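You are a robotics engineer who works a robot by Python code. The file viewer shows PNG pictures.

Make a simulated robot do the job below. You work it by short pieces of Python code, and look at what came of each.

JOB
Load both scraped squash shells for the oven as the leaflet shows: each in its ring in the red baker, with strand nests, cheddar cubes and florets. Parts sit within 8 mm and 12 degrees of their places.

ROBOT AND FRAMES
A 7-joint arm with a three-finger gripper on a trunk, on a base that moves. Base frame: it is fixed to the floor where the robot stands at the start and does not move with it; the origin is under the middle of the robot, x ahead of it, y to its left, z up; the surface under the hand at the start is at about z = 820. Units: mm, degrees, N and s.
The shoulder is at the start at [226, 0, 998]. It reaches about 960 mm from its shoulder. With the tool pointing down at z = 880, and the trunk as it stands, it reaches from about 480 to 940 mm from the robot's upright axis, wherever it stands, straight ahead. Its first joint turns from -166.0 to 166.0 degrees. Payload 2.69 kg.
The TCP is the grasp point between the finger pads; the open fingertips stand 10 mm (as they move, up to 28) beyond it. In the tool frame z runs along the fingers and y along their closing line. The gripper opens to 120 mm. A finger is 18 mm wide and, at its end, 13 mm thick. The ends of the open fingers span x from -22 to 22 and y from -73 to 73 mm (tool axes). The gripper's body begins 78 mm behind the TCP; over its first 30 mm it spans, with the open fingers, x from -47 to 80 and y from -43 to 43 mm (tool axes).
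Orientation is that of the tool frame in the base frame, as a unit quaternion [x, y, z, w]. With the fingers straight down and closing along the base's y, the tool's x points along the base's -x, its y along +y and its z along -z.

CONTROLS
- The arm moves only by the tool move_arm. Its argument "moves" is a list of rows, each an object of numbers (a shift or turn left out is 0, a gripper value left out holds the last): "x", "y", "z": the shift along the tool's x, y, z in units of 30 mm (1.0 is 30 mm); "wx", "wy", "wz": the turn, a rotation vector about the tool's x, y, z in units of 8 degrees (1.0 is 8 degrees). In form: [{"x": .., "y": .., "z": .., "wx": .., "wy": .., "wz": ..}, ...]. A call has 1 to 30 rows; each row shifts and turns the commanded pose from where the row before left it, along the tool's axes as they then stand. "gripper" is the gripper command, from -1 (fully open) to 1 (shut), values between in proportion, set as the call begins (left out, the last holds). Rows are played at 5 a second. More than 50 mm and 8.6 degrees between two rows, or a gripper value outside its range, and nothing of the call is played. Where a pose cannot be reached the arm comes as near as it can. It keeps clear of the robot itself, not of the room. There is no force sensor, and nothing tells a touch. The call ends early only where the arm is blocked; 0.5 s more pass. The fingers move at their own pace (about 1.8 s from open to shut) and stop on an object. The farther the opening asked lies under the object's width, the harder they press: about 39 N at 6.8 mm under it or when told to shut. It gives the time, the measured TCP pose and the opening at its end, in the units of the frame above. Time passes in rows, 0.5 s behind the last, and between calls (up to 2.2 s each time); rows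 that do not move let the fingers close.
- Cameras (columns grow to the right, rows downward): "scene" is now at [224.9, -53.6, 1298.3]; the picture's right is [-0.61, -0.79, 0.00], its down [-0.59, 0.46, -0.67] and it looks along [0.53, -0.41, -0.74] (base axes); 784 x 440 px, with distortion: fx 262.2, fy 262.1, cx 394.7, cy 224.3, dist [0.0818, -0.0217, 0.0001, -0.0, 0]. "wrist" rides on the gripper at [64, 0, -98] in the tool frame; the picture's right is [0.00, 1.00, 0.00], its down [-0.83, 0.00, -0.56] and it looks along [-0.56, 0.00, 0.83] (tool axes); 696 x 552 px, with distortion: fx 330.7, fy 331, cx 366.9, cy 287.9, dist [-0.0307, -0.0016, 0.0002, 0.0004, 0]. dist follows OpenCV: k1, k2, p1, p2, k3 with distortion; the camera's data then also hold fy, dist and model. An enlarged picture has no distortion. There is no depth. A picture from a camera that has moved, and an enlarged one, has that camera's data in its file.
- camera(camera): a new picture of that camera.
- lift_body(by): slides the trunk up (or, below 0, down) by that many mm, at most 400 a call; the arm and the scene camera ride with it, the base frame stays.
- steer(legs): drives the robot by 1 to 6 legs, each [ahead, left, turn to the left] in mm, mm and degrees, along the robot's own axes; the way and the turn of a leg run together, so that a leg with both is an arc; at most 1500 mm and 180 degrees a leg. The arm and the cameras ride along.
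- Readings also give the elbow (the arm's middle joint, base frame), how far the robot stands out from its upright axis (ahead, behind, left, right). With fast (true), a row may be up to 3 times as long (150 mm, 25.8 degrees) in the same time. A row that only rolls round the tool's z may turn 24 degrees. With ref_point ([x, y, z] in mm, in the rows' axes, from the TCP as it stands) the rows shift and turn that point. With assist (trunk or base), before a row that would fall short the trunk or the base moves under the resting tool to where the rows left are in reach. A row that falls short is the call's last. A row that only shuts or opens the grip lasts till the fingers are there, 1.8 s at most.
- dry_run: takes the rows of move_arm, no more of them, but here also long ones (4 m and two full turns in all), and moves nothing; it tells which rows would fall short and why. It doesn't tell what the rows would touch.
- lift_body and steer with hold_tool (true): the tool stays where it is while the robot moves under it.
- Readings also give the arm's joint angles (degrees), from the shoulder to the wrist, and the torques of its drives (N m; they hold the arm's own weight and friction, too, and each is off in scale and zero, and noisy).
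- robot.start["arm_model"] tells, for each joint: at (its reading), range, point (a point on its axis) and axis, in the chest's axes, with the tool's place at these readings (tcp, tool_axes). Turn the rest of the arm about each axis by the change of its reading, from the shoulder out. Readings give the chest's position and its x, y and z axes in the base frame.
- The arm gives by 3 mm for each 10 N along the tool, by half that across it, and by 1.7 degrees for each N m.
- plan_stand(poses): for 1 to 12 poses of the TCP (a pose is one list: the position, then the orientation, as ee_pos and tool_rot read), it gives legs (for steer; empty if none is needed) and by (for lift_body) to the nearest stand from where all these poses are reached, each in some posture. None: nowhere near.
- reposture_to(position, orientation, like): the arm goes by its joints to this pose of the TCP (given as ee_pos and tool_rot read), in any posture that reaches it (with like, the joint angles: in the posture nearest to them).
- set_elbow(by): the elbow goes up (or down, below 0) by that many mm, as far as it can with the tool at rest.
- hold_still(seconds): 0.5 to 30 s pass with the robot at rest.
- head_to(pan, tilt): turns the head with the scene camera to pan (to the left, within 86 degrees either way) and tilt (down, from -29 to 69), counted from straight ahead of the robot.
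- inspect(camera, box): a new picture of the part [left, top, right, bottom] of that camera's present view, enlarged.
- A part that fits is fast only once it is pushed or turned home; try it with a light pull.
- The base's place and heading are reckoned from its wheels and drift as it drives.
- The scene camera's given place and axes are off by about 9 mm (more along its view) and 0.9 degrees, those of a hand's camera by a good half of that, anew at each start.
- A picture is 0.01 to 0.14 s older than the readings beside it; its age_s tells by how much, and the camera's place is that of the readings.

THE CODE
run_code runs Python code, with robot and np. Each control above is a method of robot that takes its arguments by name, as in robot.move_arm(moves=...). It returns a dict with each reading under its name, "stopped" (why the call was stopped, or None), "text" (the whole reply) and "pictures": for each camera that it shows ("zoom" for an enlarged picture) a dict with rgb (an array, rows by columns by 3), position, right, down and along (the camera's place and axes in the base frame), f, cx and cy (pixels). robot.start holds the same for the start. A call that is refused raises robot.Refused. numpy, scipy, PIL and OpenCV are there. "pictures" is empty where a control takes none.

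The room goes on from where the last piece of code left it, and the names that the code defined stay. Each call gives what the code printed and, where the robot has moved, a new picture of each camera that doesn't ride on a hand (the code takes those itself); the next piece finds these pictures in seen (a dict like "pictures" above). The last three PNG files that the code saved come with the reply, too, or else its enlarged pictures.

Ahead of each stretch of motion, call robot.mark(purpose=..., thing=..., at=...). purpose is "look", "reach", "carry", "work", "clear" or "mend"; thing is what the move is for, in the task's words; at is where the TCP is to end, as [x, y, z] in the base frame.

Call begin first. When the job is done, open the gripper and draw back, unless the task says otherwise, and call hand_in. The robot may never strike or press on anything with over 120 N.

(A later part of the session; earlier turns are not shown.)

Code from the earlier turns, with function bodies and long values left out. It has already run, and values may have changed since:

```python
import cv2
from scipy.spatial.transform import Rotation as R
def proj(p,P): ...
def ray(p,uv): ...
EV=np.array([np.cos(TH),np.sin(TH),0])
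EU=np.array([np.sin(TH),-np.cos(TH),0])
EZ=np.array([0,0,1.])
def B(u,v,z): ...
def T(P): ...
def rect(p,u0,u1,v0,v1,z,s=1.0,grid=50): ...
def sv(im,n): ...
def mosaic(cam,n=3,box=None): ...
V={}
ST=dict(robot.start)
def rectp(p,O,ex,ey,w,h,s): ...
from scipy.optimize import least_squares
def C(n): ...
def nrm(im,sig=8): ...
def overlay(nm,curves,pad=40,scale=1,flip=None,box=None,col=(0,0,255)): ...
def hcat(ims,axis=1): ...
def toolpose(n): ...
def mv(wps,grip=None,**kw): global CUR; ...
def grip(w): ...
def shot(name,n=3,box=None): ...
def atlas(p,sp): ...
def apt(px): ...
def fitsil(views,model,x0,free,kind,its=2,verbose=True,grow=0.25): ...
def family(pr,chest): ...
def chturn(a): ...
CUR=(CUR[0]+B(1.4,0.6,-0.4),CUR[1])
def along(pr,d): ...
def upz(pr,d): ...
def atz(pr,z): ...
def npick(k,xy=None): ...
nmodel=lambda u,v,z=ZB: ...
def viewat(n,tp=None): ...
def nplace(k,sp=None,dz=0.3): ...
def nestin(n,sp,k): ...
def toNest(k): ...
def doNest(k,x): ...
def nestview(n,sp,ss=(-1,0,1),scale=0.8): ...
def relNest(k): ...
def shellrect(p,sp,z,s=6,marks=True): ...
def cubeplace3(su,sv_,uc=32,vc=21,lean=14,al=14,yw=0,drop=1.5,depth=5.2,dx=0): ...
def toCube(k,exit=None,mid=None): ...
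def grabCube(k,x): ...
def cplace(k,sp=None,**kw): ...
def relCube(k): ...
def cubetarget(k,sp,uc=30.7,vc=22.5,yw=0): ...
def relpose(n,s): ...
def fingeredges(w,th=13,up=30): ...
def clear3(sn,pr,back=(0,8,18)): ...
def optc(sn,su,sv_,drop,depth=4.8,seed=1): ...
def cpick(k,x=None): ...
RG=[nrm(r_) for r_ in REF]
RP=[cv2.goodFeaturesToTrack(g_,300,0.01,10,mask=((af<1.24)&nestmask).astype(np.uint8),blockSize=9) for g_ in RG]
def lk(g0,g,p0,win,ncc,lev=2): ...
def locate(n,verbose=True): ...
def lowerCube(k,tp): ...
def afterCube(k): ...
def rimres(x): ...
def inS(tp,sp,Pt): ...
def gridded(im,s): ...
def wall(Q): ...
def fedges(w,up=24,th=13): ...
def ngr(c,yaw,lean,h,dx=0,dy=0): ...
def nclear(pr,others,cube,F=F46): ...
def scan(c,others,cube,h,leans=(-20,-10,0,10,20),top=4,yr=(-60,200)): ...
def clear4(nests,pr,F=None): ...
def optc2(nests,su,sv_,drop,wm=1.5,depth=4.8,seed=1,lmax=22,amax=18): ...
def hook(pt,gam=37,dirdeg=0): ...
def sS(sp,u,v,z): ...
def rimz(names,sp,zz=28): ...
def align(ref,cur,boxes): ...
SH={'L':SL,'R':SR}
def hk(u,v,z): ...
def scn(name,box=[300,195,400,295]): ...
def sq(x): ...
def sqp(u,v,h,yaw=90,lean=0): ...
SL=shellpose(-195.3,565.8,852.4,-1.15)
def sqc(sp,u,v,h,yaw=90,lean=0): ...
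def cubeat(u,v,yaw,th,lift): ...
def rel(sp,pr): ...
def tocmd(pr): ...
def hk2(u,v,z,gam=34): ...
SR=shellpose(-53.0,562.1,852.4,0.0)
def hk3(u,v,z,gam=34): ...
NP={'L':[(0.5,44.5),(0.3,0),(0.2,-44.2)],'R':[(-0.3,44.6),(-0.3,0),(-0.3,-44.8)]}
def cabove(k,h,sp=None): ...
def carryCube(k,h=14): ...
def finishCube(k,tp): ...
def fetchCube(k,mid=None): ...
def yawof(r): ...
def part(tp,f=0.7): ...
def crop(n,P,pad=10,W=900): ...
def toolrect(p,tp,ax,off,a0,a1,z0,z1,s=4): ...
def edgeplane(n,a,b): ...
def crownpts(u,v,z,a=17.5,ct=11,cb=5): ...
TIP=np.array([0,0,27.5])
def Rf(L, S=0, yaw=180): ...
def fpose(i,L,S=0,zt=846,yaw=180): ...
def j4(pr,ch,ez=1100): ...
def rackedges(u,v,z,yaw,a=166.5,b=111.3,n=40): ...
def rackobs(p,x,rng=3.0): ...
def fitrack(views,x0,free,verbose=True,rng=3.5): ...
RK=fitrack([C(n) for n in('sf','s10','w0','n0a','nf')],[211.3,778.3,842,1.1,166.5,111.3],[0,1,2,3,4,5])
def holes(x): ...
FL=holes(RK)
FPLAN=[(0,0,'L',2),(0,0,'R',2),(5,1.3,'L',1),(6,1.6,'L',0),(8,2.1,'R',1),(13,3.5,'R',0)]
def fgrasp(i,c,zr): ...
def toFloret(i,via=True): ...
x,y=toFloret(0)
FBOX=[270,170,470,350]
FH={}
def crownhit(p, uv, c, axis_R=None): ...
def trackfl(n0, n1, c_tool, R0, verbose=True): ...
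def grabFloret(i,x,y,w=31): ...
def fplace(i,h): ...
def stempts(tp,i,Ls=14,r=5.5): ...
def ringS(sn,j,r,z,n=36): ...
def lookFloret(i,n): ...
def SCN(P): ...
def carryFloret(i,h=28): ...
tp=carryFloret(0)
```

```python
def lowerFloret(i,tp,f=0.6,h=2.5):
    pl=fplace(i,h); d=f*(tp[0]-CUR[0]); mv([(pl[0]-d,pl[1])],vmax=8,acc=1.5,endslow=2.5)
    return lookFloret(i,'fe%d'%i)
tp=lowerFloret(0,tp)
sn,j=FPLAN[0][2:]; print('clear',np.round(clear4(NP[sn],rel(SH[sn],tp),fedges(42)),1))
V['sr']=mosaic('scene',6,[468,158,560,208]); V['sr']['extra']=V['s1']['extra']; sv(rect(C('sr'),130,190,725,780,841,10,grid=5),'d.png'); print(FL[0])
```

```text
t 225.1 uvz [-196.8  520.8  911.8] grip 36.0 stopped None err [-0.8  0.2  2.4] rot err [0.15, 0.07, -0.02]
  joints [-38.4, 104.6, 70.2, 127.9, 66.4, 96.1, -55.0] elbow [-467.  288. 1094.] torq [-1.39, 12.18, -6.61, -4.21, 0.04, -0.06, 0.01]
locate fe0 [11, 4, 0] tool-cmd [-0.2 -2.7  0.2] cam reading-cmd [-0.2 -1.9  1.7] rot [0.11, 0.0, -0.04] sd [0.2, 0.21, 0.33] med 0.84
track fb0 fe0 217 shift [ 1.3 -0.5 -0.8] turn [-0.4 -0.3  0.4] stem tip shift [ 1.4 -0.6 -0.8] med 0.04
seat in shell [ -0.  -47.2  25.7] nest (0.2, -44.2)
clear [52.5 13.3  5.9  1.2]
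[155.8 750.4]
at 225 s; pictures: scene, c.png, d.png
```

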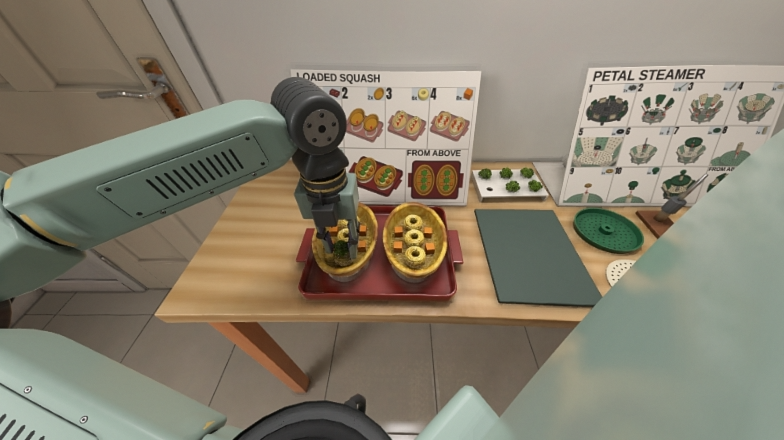

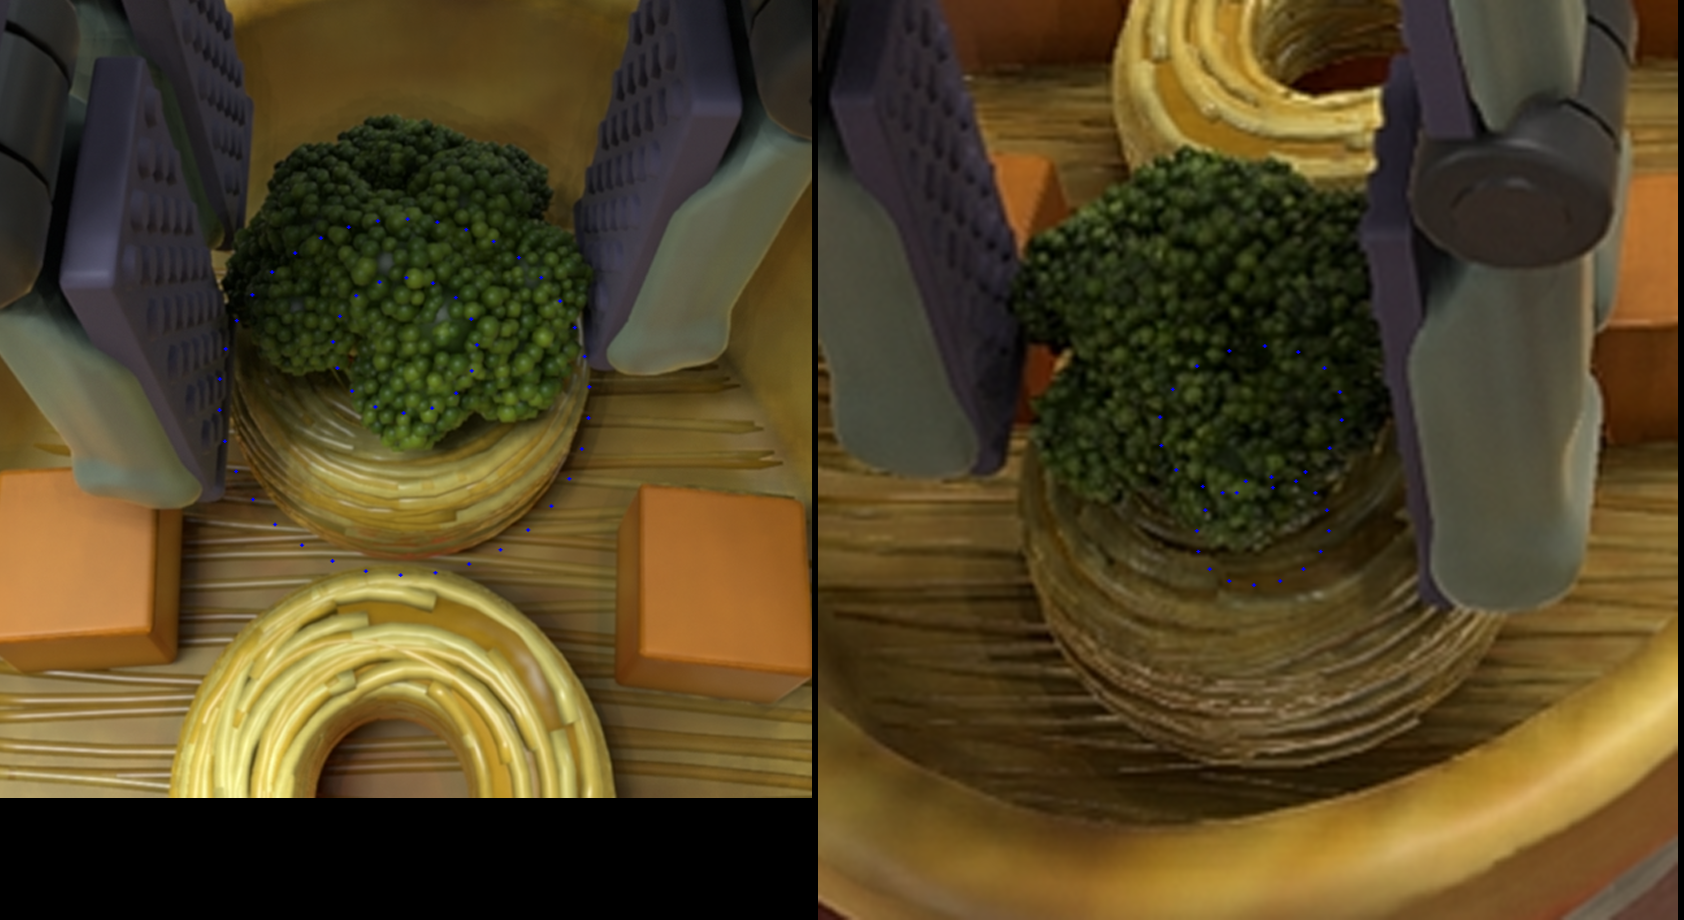

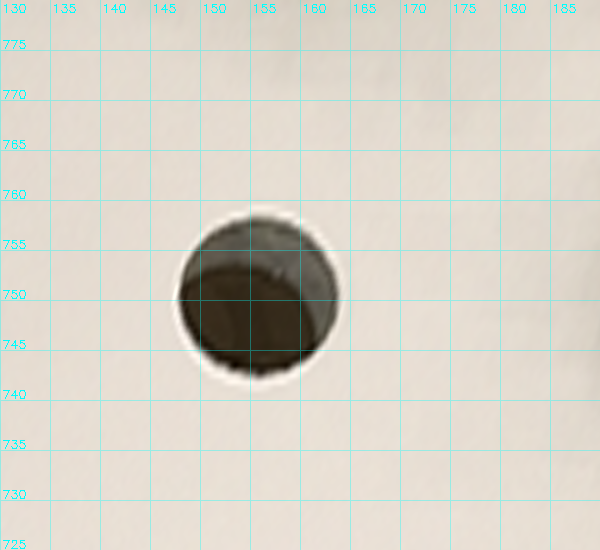

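```python
def relFloret(i):
    robot.mark(purpose='clear',thing='floret %d'%(i+1),at=upz(CUR,45)[0].tolist()); grip(42.5)
    sn,j=FPLAN[i][2:]; n='ff%d'%i; shot(n,3); x=trackfl('fb%d'%i,n,FH[i]['c'],FH[i]['R'])
    s0=SCN(sS(SH[sn],*NP[sn][j],38)); V['s'+n]=mosaic('scene',6,[int(s0[0]-30),int(s0[1]-22),int(s0[0]+30),int(s0[1]+22)]); V['s'+n]['extra']=V['s1']['extra']
    a=overlay(viewat(n),[ringS(sn,j,20.6,12),ringS(sn,j,17.4,29.5)],scale=1.3,pad=170)
    b=overlay(C('s'+n),[ringS(sn,j,17.4,29.5)],scale=4,pad=65)
    sv(hcat([a,b]),'c.png')
relFloret(0)
```

```text
t 225.7 uvz [-196.6  520.8  911.9] grip 42.4 stopped None err [-0.6  0.3  2.5] rot err [0.15, 0.07, -0.02]
  joints [-38.4, 104.6, 70.2, 127.9, 66.4, 96.1, -55.1] elbow [-467.  288. 1094.] torq [-0.48, 12.31, -6.84, -4.48, -0.04, 0.0, -0.02]
track fb0 ff0 216 shift [ 1.2 -0.2 -4.6] turn [-0.5 -0.1 -0.5] stem tip shift [ 1.2 -0.4 -4.6] med 0.05
at 226 s; pictures: scene, c.png
```

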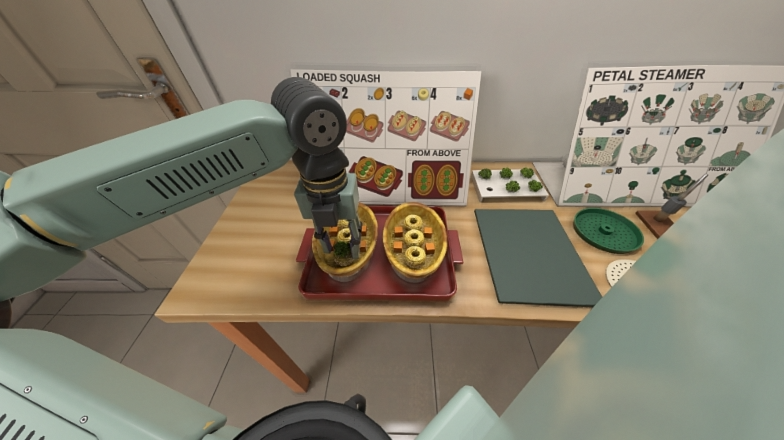

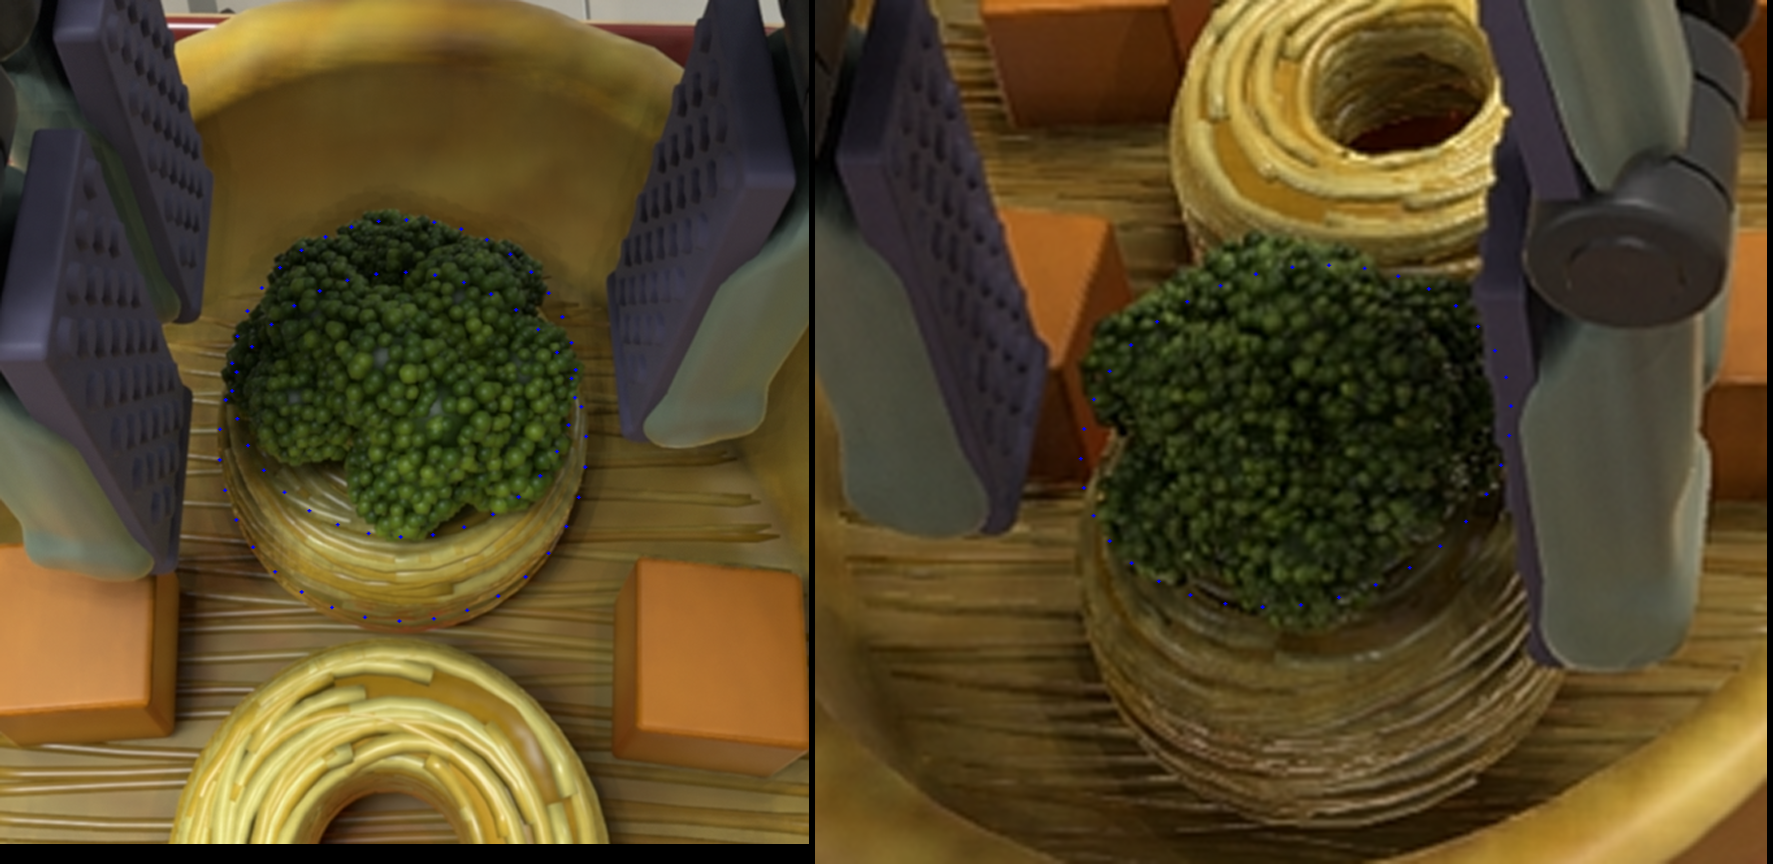

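```python
def toFloret(i):
    g=fgrasp(i,FL[i],841.0); robot.mark(purpose='reach',thing='floret %d'%(i+1),at=g[0].tolist())
    pre=along(g,-30); a=along(g,-62)
    w=[(*upz(CUR,46),22),(B(min(FL[i][0]-30,185),min(FL[i][1]-62,705),960),g[1],50),(*a,26),pre]
    mv(w,acc=2.5,endslow=2.5,wmax=8.4)
    n='fa%d'%i; shot(n,3); x=fitrack([viewat(n)],RK,[0,1,2]); c=holes(x)[i]
    y=fitsil([viewat(n)],crownpts,[*c,x[2]+6.3,17.4,16,5],[0,1],'floret',grow=0.1); print('hole',np.round(c,1))
    sv(overlay(viewat(n),[crownpts(*c,x[2]+6.3,17.4,16,5)[6*36:7*36],rackedges(*x)[0]],scale=0.8,pad=60),'b.png')
    assert np.abs(x[:3]-RK[:3]).max()<3.5 and np.linalg.norm(y[:2]-c)<2.5
    return x,y
x,y=toFloret(1)
xs=x+[-0.5,0.3,-0.4,0,0,0]; ys=y+[-0.5,0.3,0,0,0,0]
grabFloret(1,xs,ys)
```

```text
t 229.1 uvz [211.  750.4 901.1] grip 42.4 stopped None err [-0.7 -1.1  0.4] rot err [0.22, -0.08, -0.02]
  joints [46.2, 105.6, 95.9, 46.5, 74.7, 96.7, -54.6] elbow [ -59.2  516.4 1084.9] torq [-1.1, 25.44, -5.46, -3.11, 0.03, -0.08, -0.05]
rack [210.82, 779.95, 839.48, 1.13, 167.66, 111.71] [[19, 0, 40, 35]] med 0.01
[210.8, 751.0, 845.8, 17.4, 16.0, 5.0] views 1 med [0.53]
hole [211.4 752. ]
t 230.4 uvz [211.6 751.3 870. ] grip 42.4 stopped None err [ 1.  -0.6  1.2] rot err [0.15, 0.07, -0.02]
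  joints [44.6, 103.5, 96.6, 50.1, 75.6, 93.7, -56.2] elbow [ -67.7  524.1 1075.4] torq [-1.5, 24.37, -5.64, -2.65, 0.01, 0.05, -0.02]
rack [210.81, 780.6, 839.04, 1.13, 167.66, 111.71] [[16, 0, 37, 37]] med 0.01
[211.3, 752.4, 845.3, 17.4, 16.0, 5.0] views 1 med [0.53]
hole in tool [ 0.9  0.8 23.4] crown-hole [-0.  -0.2] tip above rack 2.2
t 231.5 uvz [211.3 751.4 870.2] grip 36.0 stopped None err [ 0.7 -0.5  1.4] rot err [-0.0, 0.0, -0.13]
  joints [44.4, 103.5, 96.5, 50.3, 75.5, 93.7, -56.3] elbow [ -67.7  524.1 1075.4] torq [-0.89, 24.71, -5.62, -3.11, 0.07, 0.06, 0.01]
track fb1 fc1 226 shift [-0.3 -0.1 -0.3] turn [-0.2  0.2  0.1] stem tip shift [-0.4 -0.1 -0.3] med 0.02
at 232 s; pictures: scene, b.png, c.png
```

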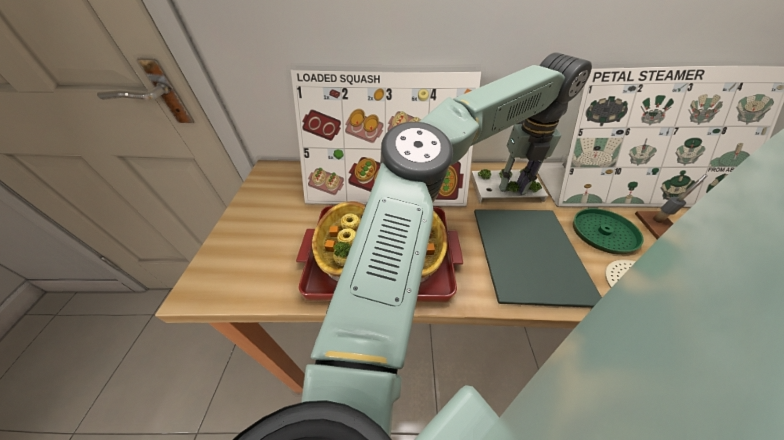

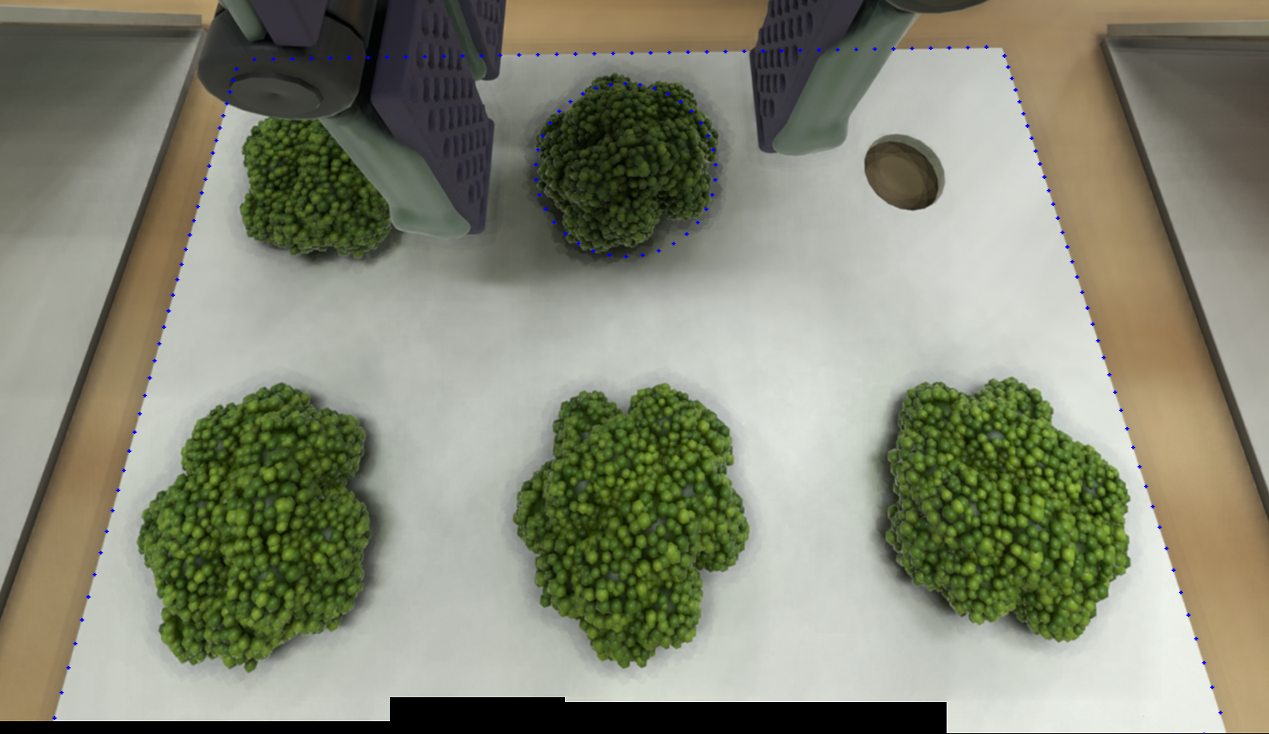

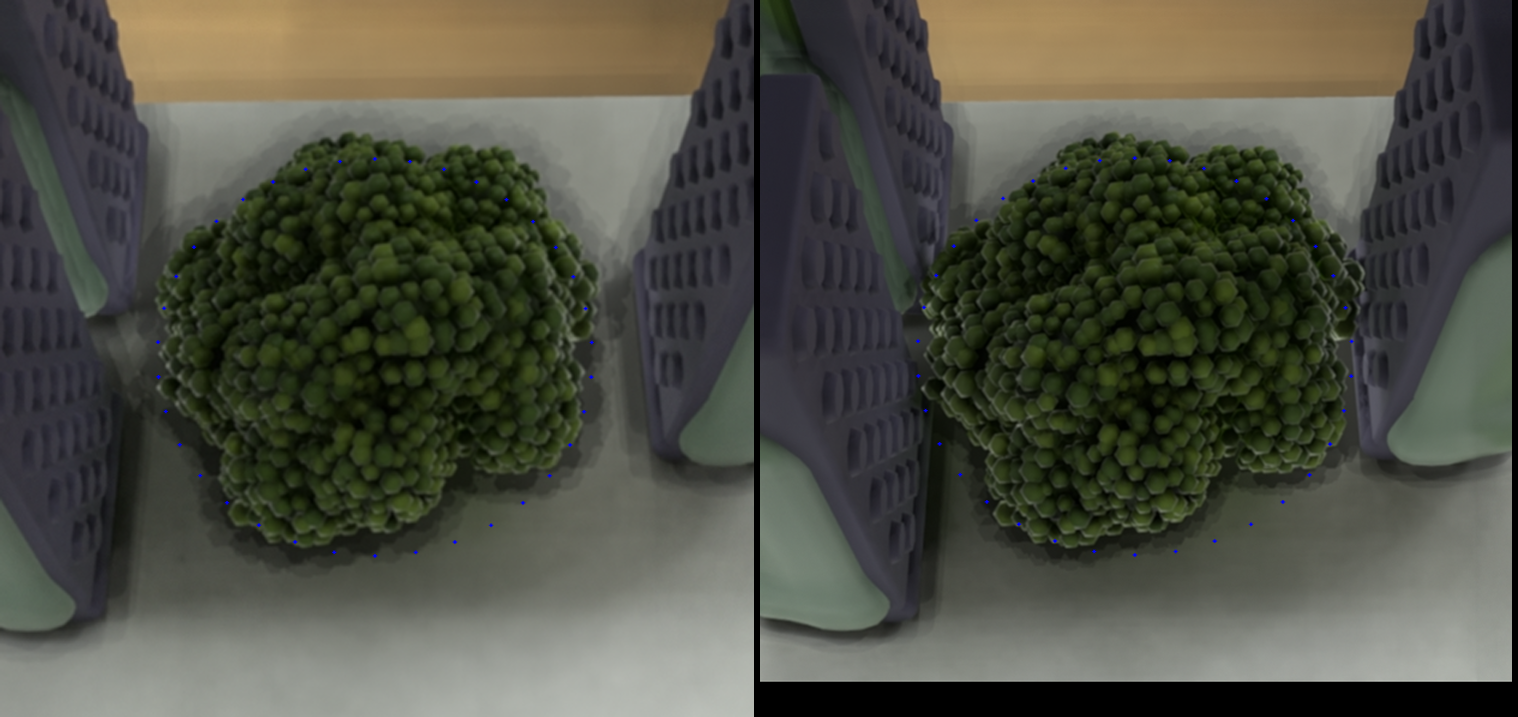

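```python
def setseat(i):
    x=trackfl('fb%d'%i,'fc%d'%i,FH[i]['c'],FH[i]['R'],False); r=FH[i]['R']
    FH[i]['seat']=r.inv().apply(r.apply(FH[i]['c'])-6.3*EZ+x[:3]*[1,1,0]+B(0,-0.3,0)); print('seat',np.round(FH[i]['seat'],1))
setseat(1); tp=carryFloret(1)
```

```text
seat [ 0.5  0.4 29.7]
t 234.7 uvz [-53.2 517.  936.5] grip 36.0 stopped None err [0.6 0.2 3.2] rot err [0.15, 0.07, -0.02]
  joints [-15.4, 108.2, 68.7, 125.6, 62.8, 95.8, -76.8] elbow [-392.7  401.6 1119.4] torq [-1.38, 11.7, -6.58, -4.94, 0.02, -0.03, -0.01]
locate fd1 [9, 13, 0] tool-cmd [ 0.7 -2.   3.8] cam reading-cmd [ 1.5 -1.3  2.9] rot [-0.04, -0.03, -0.06] sd [0.18, 0.21, 0.48] med 0.74
track fb1 fd1 203 shift [-0.3 -0.6 -1.1] turn [-0.3  0.1  0.2] stem tip shift [-0.4 -0.7 -1.1] med 0.05
seat in shell [  0.4 -46.8  55. ] nest (-0.3, -44.8)
at 235 s; pictures: scene, c.png
```

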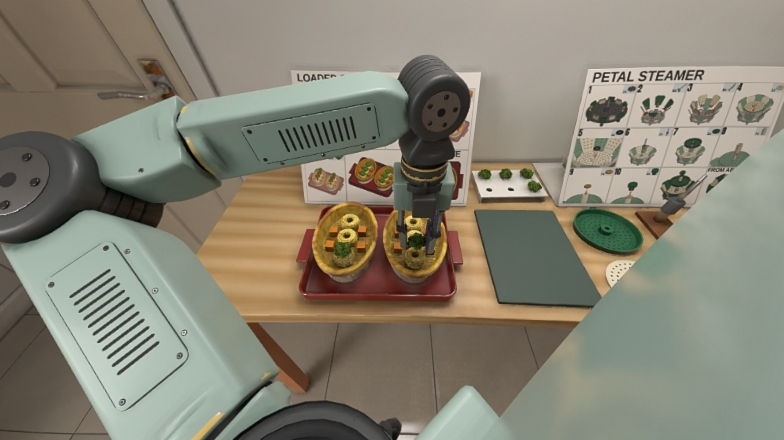

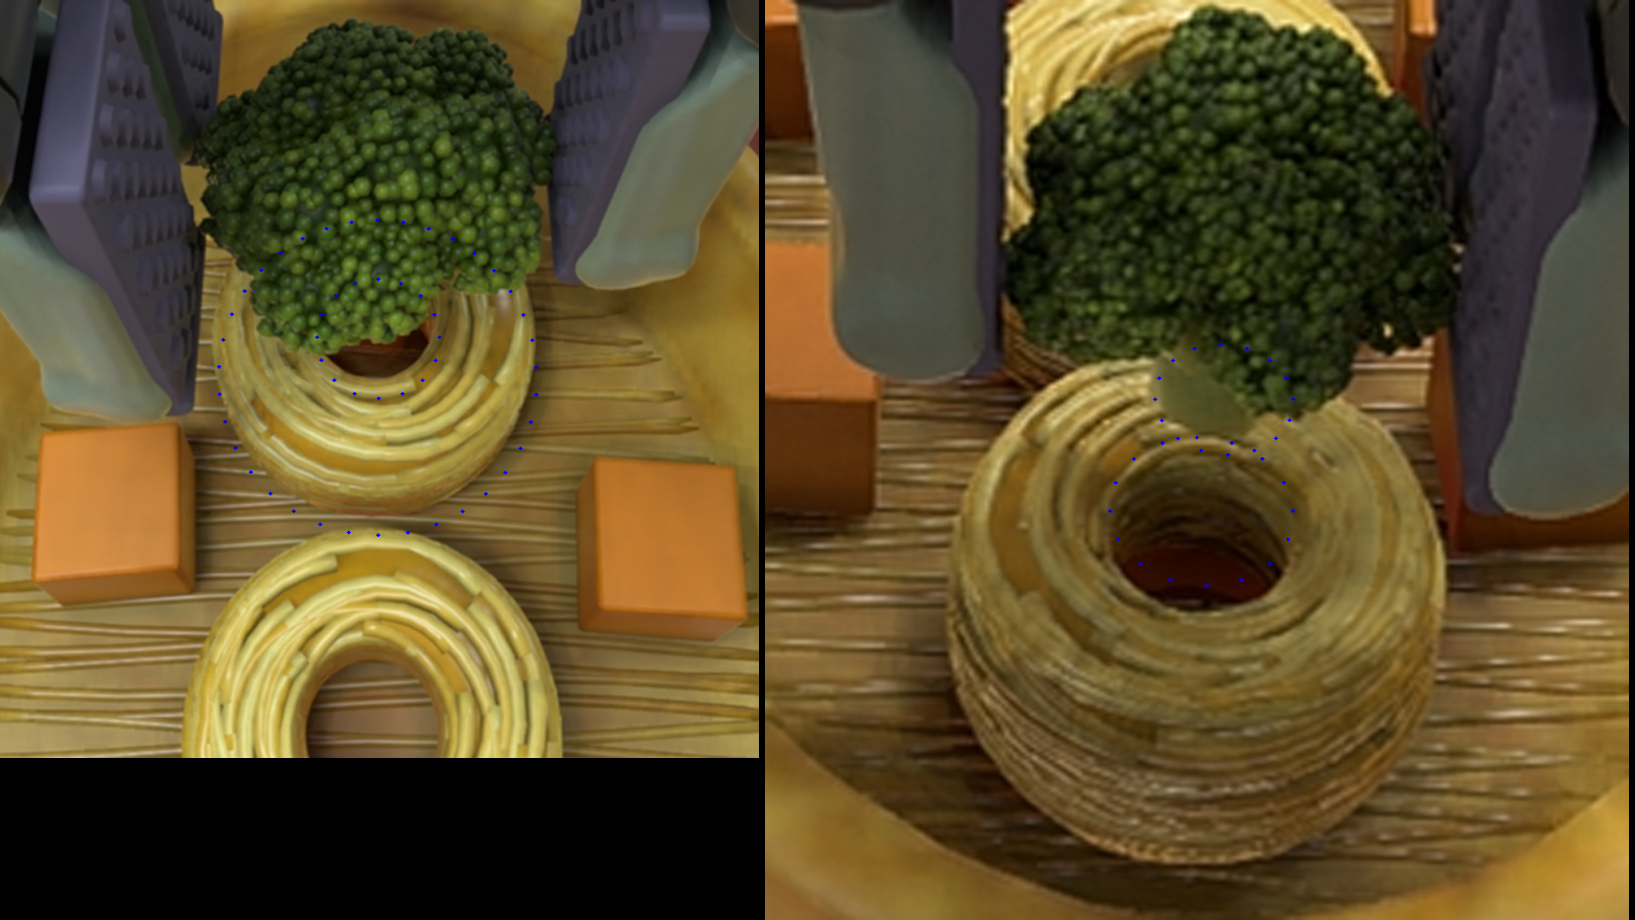

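```python
def locate_from(n,t0,its=2):
    tp=t0
    for it in range(its):
        p=viewat(n,tp);PP=[];UV=[];cnt=[]
        for sp in(SL,SR):
            g=nrm(atlas(p,sp));k=0
            for g0,p0 in zip(RG,RP):
                a,b=lk(g0,g,p0,31,0.65,1)
                if len(a): PP.append(sp[0]+sp[1].apply(apt(a)));UV.append(proj(p,sp[0]+sp[1].apply(apt(b))));k+=len(a)
            cnt.append(k)
        if not PP: return t0,[0,0],9
        PP=np.concatenate(PP);UV=np.concatenate(UV);dist=np.linalg.norm(PP-p['position'],axis=1)[:,None]
        mk=lambda x:(t0[0]+x[:3],t0[1]*R.from_rotvec(np.radians(x[3:])))
        def res(x):
            e=((proj(viewat(n,mk(x)),PP)-UV)/p['f']*dist).ravel()/0.5
            return np.r_[np.sign(e)*np.sqrt(np.log1p(e*e)),x[:3]/1.5,x[3:]/0.06]
        o=least_squares(res,np.zeros(6));tp=mk(o.x)
    return tp,cnt,np.median(np.abs(o.fun)*0.5)
locate_old=locate
def locate(n,verbose=True):
    cmd=V[n]['cmd']; r=toolpose(n)[1]; best=None
    for d in((0,0,0.5),(0,1.5,0.5),(0,-1.5,0.5)):
        t=locate_from(n,(cmd[0]+B(*d),r))
        if best is None or sum(t[1])>sum(best[1]): best=t
        if sum(t[1])>60 and t[2]<0.35: break
    if verbose: print('locate',n,best[1],'tool-cmd',T(best[0][0]-cmd[0]),'med %.2f'%best[2])
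    return best[0]
for n in('fd0','fe0'): locate(n)
tp=locate('fd1'); i=1; sn,j=FPLAN[i][2:]; print('seat in shell',inS(tp,SH[sn],FH[i]['seat']),'nest',NP[sn][j])
sv(hcat([overlay(viewat('fd1',tp),[ringS(sn,j,20.6,12),ringS(sn,j,7.5,23.2,16)],scale=1.3,pad=170),overlay(C('sfd1'),[ringS(sn,j,7.5,23.2,16),stempts(tp,i)],scale=4,pad=85)]),'c.png')
```

```text
locate fd0 [80, 11] tool-cmd [-0.   0.6  0.3] med 0.15
locate fe0 [63, 8] tool-cmd [-0.1  1.   0.6] med 0.19
locate fd1 [35, 68] tool-cmd [-0.1  1.3  2.2] med 0.16
seat in shell [ -0.4 -43.5  53.4] nest (-0.3, -44.8)
at 235 s; pictures: c.png
```

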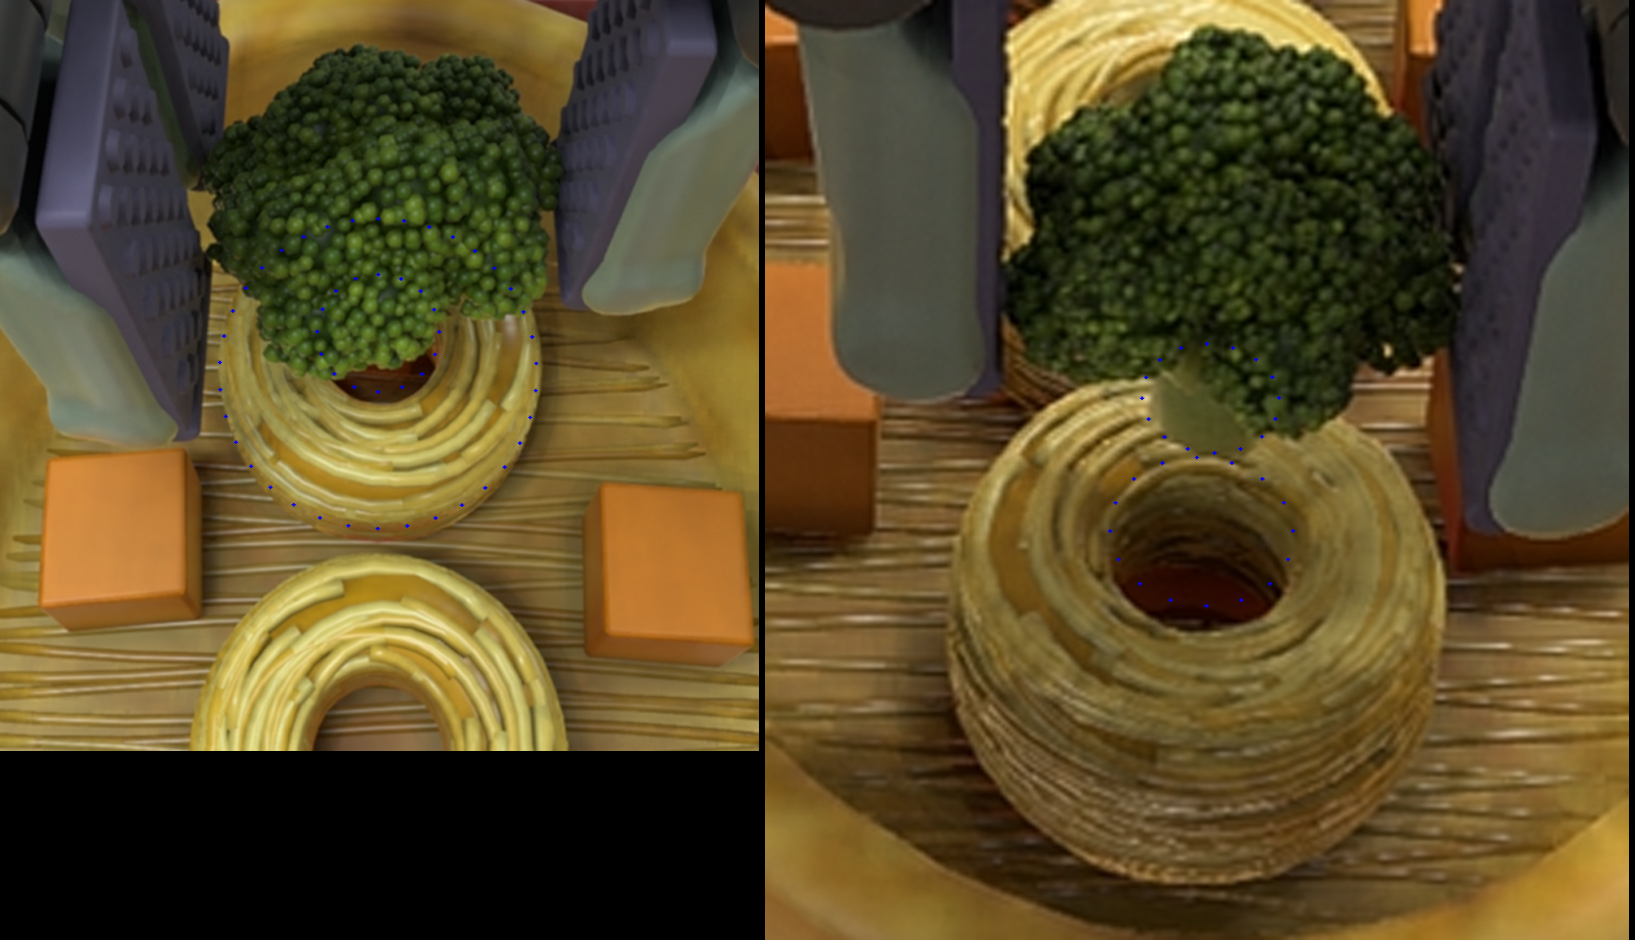

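```python
def finishFloret(i,tp,f=0.5,h=3.0):
    x0=trackfl('fb%d'%i,'fd%d'%i,FH[i]['c'],FH[i]['R'],False)
    t2=lowerFloret(i,tp,f,h); sn,j=FPLAN[i][2:]
    x1=trackfl('fb%d'%i,'fe%d'%i,FH[i]['c'],FH[i]['R'],False); s=inS(t2,SH[sn],FH[i]['seat'])
    c=clear4(NP[sn],rel(SH[sn],t2),fedges(42.5)); print('clear',np.round(c,1))
    ok=np.abs(x1-x0)[:3].max()<0.6 and np.abs(x1-x0)[3:].max()<1.5 and np.linalg.norm(s[:2]-NP[sn][j])<2.0 and c[3]>1.0 and s[2]<29.5
    if ok: relFloret(i)
    return ok
print(finishFloret(1,tp))
```

```text
t 236.0 uvz [-52.9 515.5 909.2] grip 36.0 stopped None err [ 0.8 -0.7  1.9] rot err [-0.0, 0.0, -0.13]
  joints [-15.4, 106.8, 71.9, 127.7, 65.8, 93.3, -77.6] elbow [-396.6  406.1 1108. ] torq [-1.06, 12.2, -6.66, -4.26, 0.06, -0.06, 0.0]
locate fe1 [19, 53] tool-cmd [1.1 1.5 1.3] med 0.18
track fb1 fe1 208 shift [-0.4 -0.6 -1.1] turn [-0.5  0.2  0.1] stem tip shift [-0.4 -0.7 -1.1] med 0.05
seat in shell [  0.8 -43.9  26.4] nest (-0.3, -44.8)
clear [50.1 11.7  5.   2.1]
t 237.0 uvz [-52.9 515.4 909.3] grip 42.4 stopped None err [ 0.7 -0.7  2. ] rot err [-0.0, 0.0, -0.13]
  joints [-15.4, 106.8, 71.9, 127.8, 65.8, 93.3, -77.6] elbow [-394.4  407.2 1109.1] torq [-0.72, 12.29, -6.57, -4.34, -0.01, 0.04, 0.04]
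track fb1 ff1 209 shift [-1.3 -0.  -4.6] turn [-0.5  0.1 -1.2] stem tip shift [-1.3 -0.2 -4.6] med 0.06
True
at 237 s; pictures: scene, c.png
```

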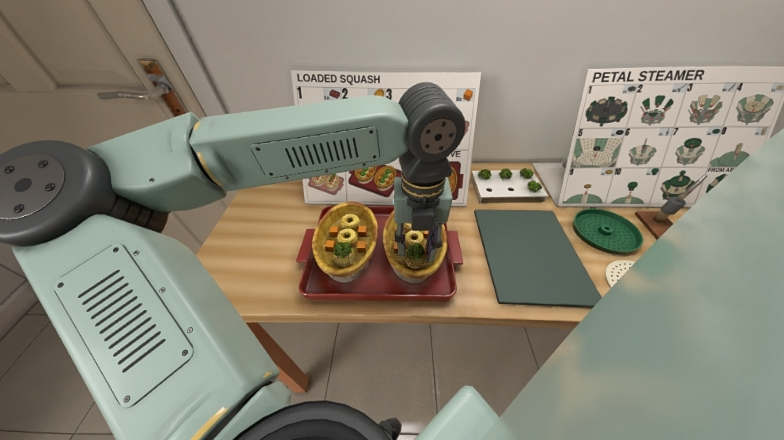

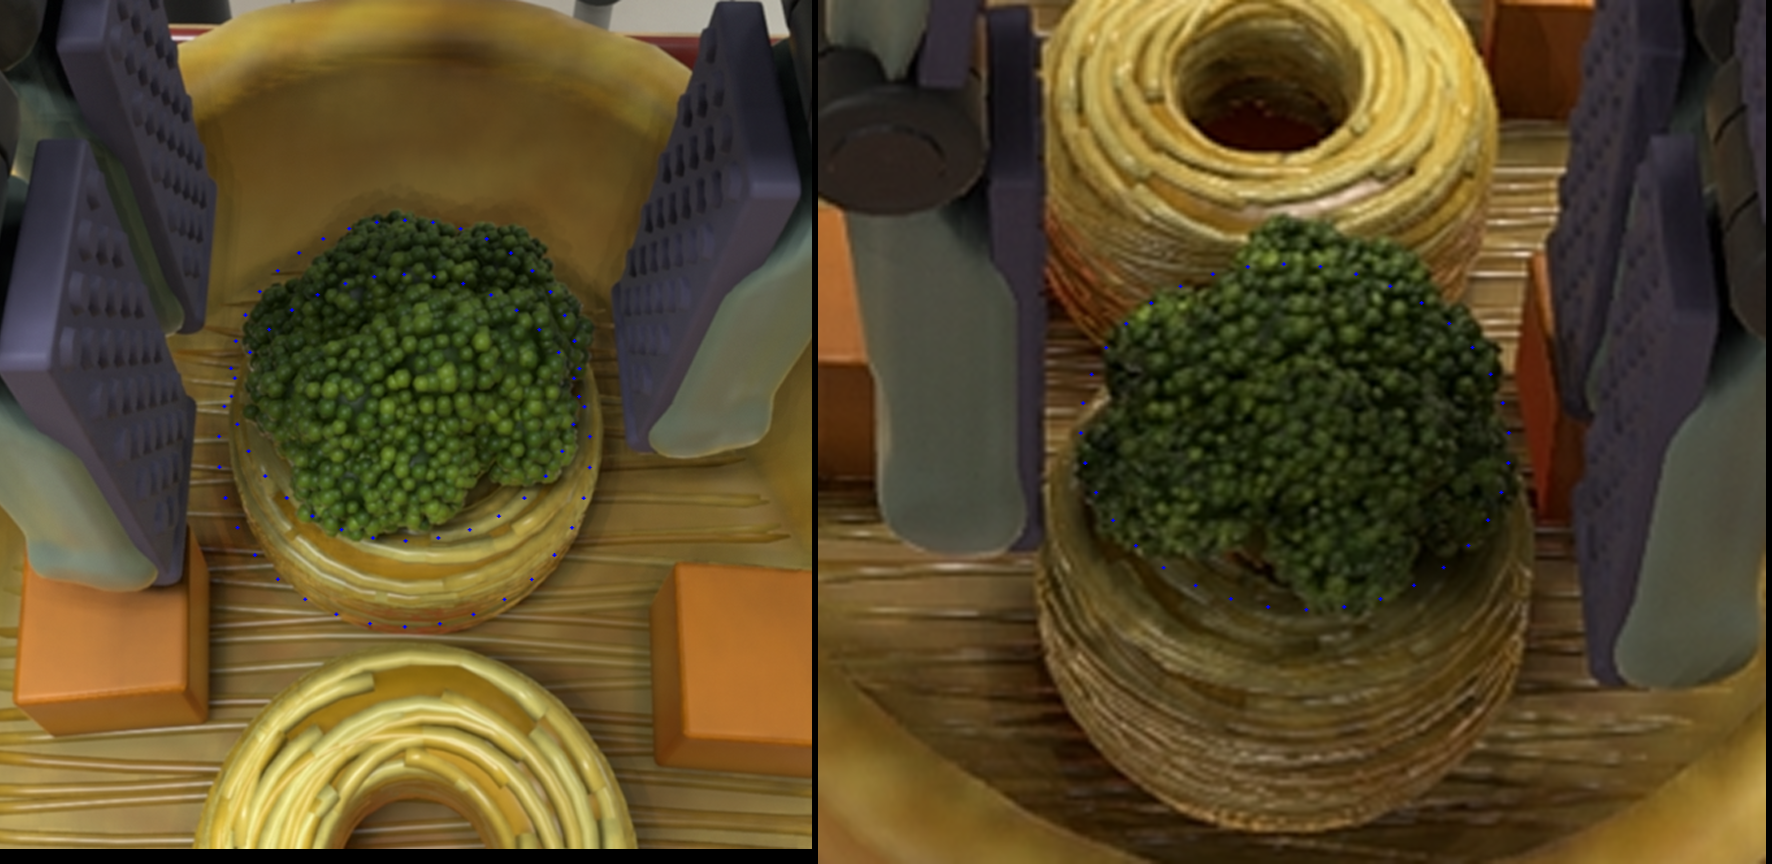

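```python
t0=locate('fd0'); t1=locate('fd1')
sv(hcat([shellrect(viewat('fd0',t0),SL,16.4,6)[200:1000],shellrect(viewat('fd1',t1),SR,16.4,6)[200:1000]]),'c.png')
```

```text
locate fd0 [80, 11] tool-cmd [-0.   0.6  0.3] med 0.15
locate fd1 [35, 68] tool-cmd [-0.1  1.3  2.2] med 0.16
at 237 s; pictures: c.png
```

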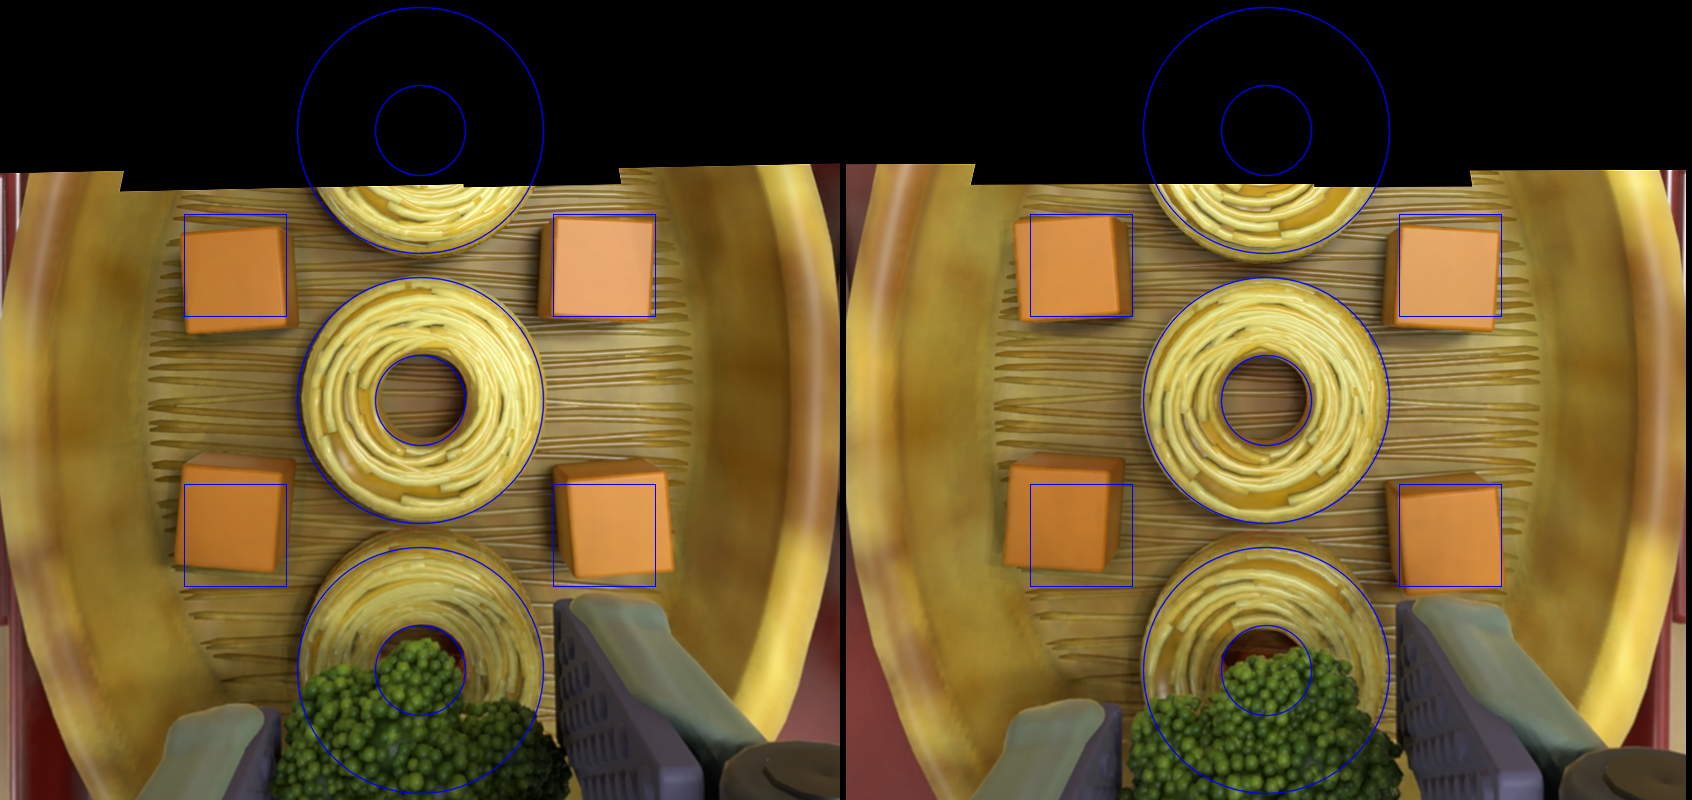

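```python
x,y=toFloret(2)
```

```text
t 240.1 uvz [266.7 746.9 902.4] grip 42.4 stopped None err [ 0.3 -0.9  1.4] rot err [0.02, 0.06, 0.11]
  joints [52.2, 105.0, 95.3, 43.6, 79.3, 93.4, -57.2] elbow [ -21.8  505.7 1082.8] torq [-1.87, 25.58, -5.04, -2.96, 0.21, -0.15, 0.0]
rack [210.83, 780.61, 839.4, 1.13, 167.66, 111.71] [[24, 0, 34, 23]] med 0.00
[268.1, 753.3, 845.7, 17.4, 16.0, 5.0] views 1 med [0.49]
hole [267.3 753.8]
at 240 s; pictures: scene, b.png
```

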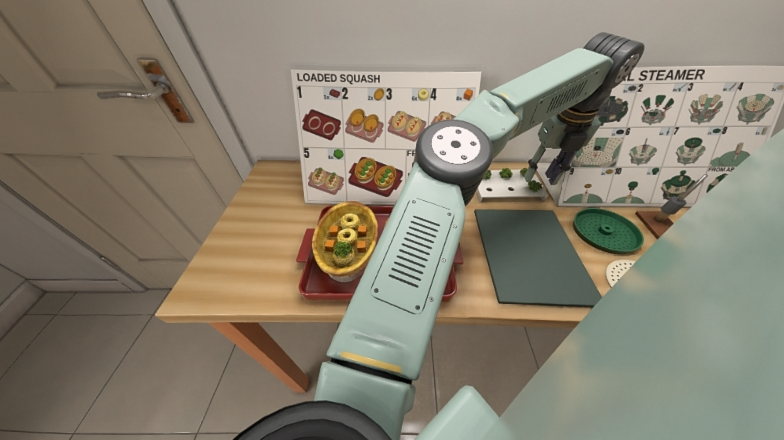

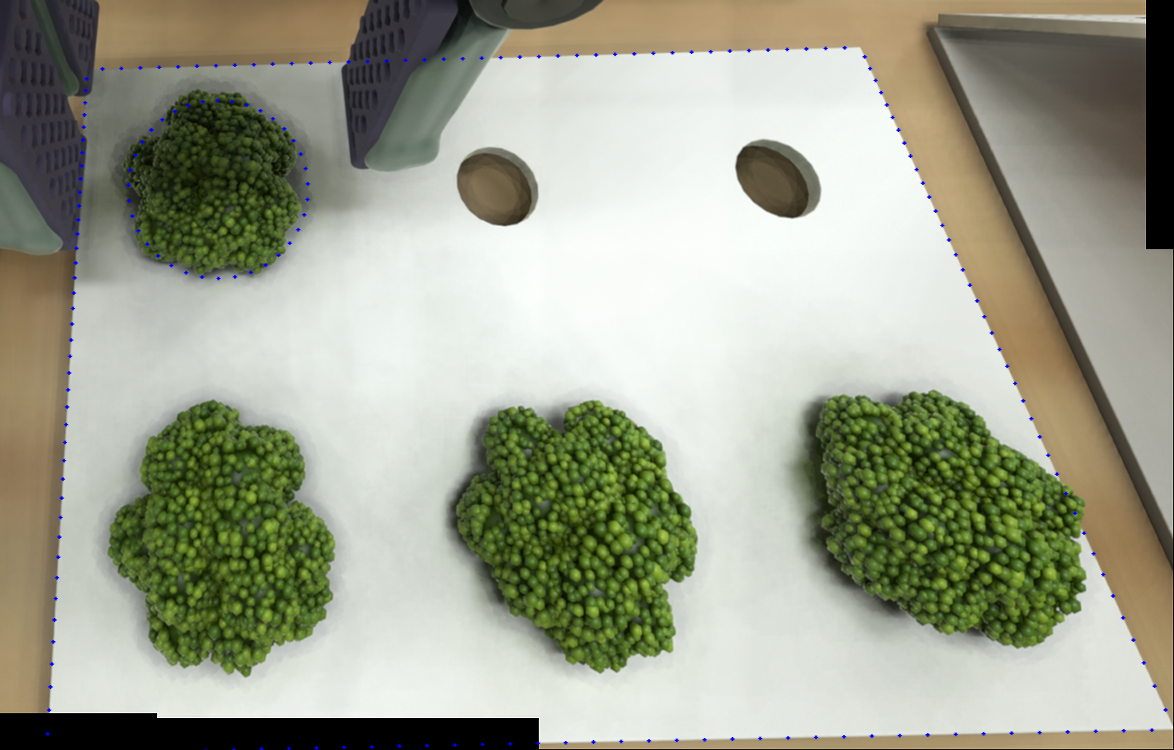

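```python
def takeFloret(i,x,y):
    h=holes(x)[i]; ys=y.copy(); ys[:2]=h+0.5*(y[:2]-h)
    grabFloret(i,x+[-0.6,0.3,0,0,0,0],ys+[-0.6,0.3,0,0,0,0])
    t=trackfl('fb%d'%i,'fc%d'%i,FH[i]['c'],FH[i]['R'],False)
    assert 34<ST['grip_width']<37.5 and np.abs(t[3:5]).max()<3 and np.abs(t[:3]).max()<3
    setseat(i); return carryFloret(i)
tp=takeFloret(2,x,y)
```

```text
t 241.5 uvz [267.2 751.6 871.7] grip 42.4 stopped None err [ 0.9 -0.3  2.2] rot err [0.02, 0.06, 0.11]
  joints [51.7, 102.7, 96.2, 44.8, 80.3, 90.8, -57.7] elbow [ -26.7  512.6 1069.7] torq [-0.33, 25.34, -5.35, -3.04, 0.12, -0.13, 0.07]
rack [210.52, 780.1, 838.18, 1.13, 167.66, 111.71] [[17, 0, 21, 20]] med 0.00
[268.0, 753.3, 844.5, 17.4, 16.0, 5.0] views 1 med [0.56]
hole in tool [-0.8  0.1 25.1] crown-hole [1.1 0. ] tip above rack 3.9
t 242.2 uvz [267.4 751.5 871.7] grip 35.7 stopped None err [ 1.1 -0.4  2.2] rot err [0.02, 0.06, 0.11]
  joints [51.7, 102.7, 96.2, 44.7, 80.3, 90.8, -57.7] elbow [ -26.7  512.6 1069.7] torq [-0.67, 25.77, -5.22, -2.9, 0.08, -0.12, -0.03]
track fb2 fc2 226 shift [0.3 0.1 0. ] turn [ 0.1 -0.3 -0. ] stem tip shift [0.4 0.1 0. ] med 0.01
seat [-1.5  0.2 31.3]
t 246.0 uvz [-195.6  564.4  935.2] grip 35.7 stopped None err [ 0.3 -0.2  0.3] rot err [0.02, 0.06, 0.11]
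  joints [-34.9, 103.0, 68.0, 122.1, 70.3, 96.9, -52.9] elbow [-462.2  307.  1087.4] torq [-1.01, 13.2, -7.08, -3.88, 0.15, -0.2, -0.07]
locate fd2 [81, 14] tool-cmd [0.6 0.8 0.2] med 0.24
track fb2 fd2 215 shift [ 0.3 -0.  -0.3] turn [ 0.1 -0.3 -0.2] stem tip shift [ 0.4 -0.  -0.3] med 0.04
seat in shell [ 0.9  0.8 51.4] nest (0.3, 0)
at 246 s; pictures: scene, c.png
```

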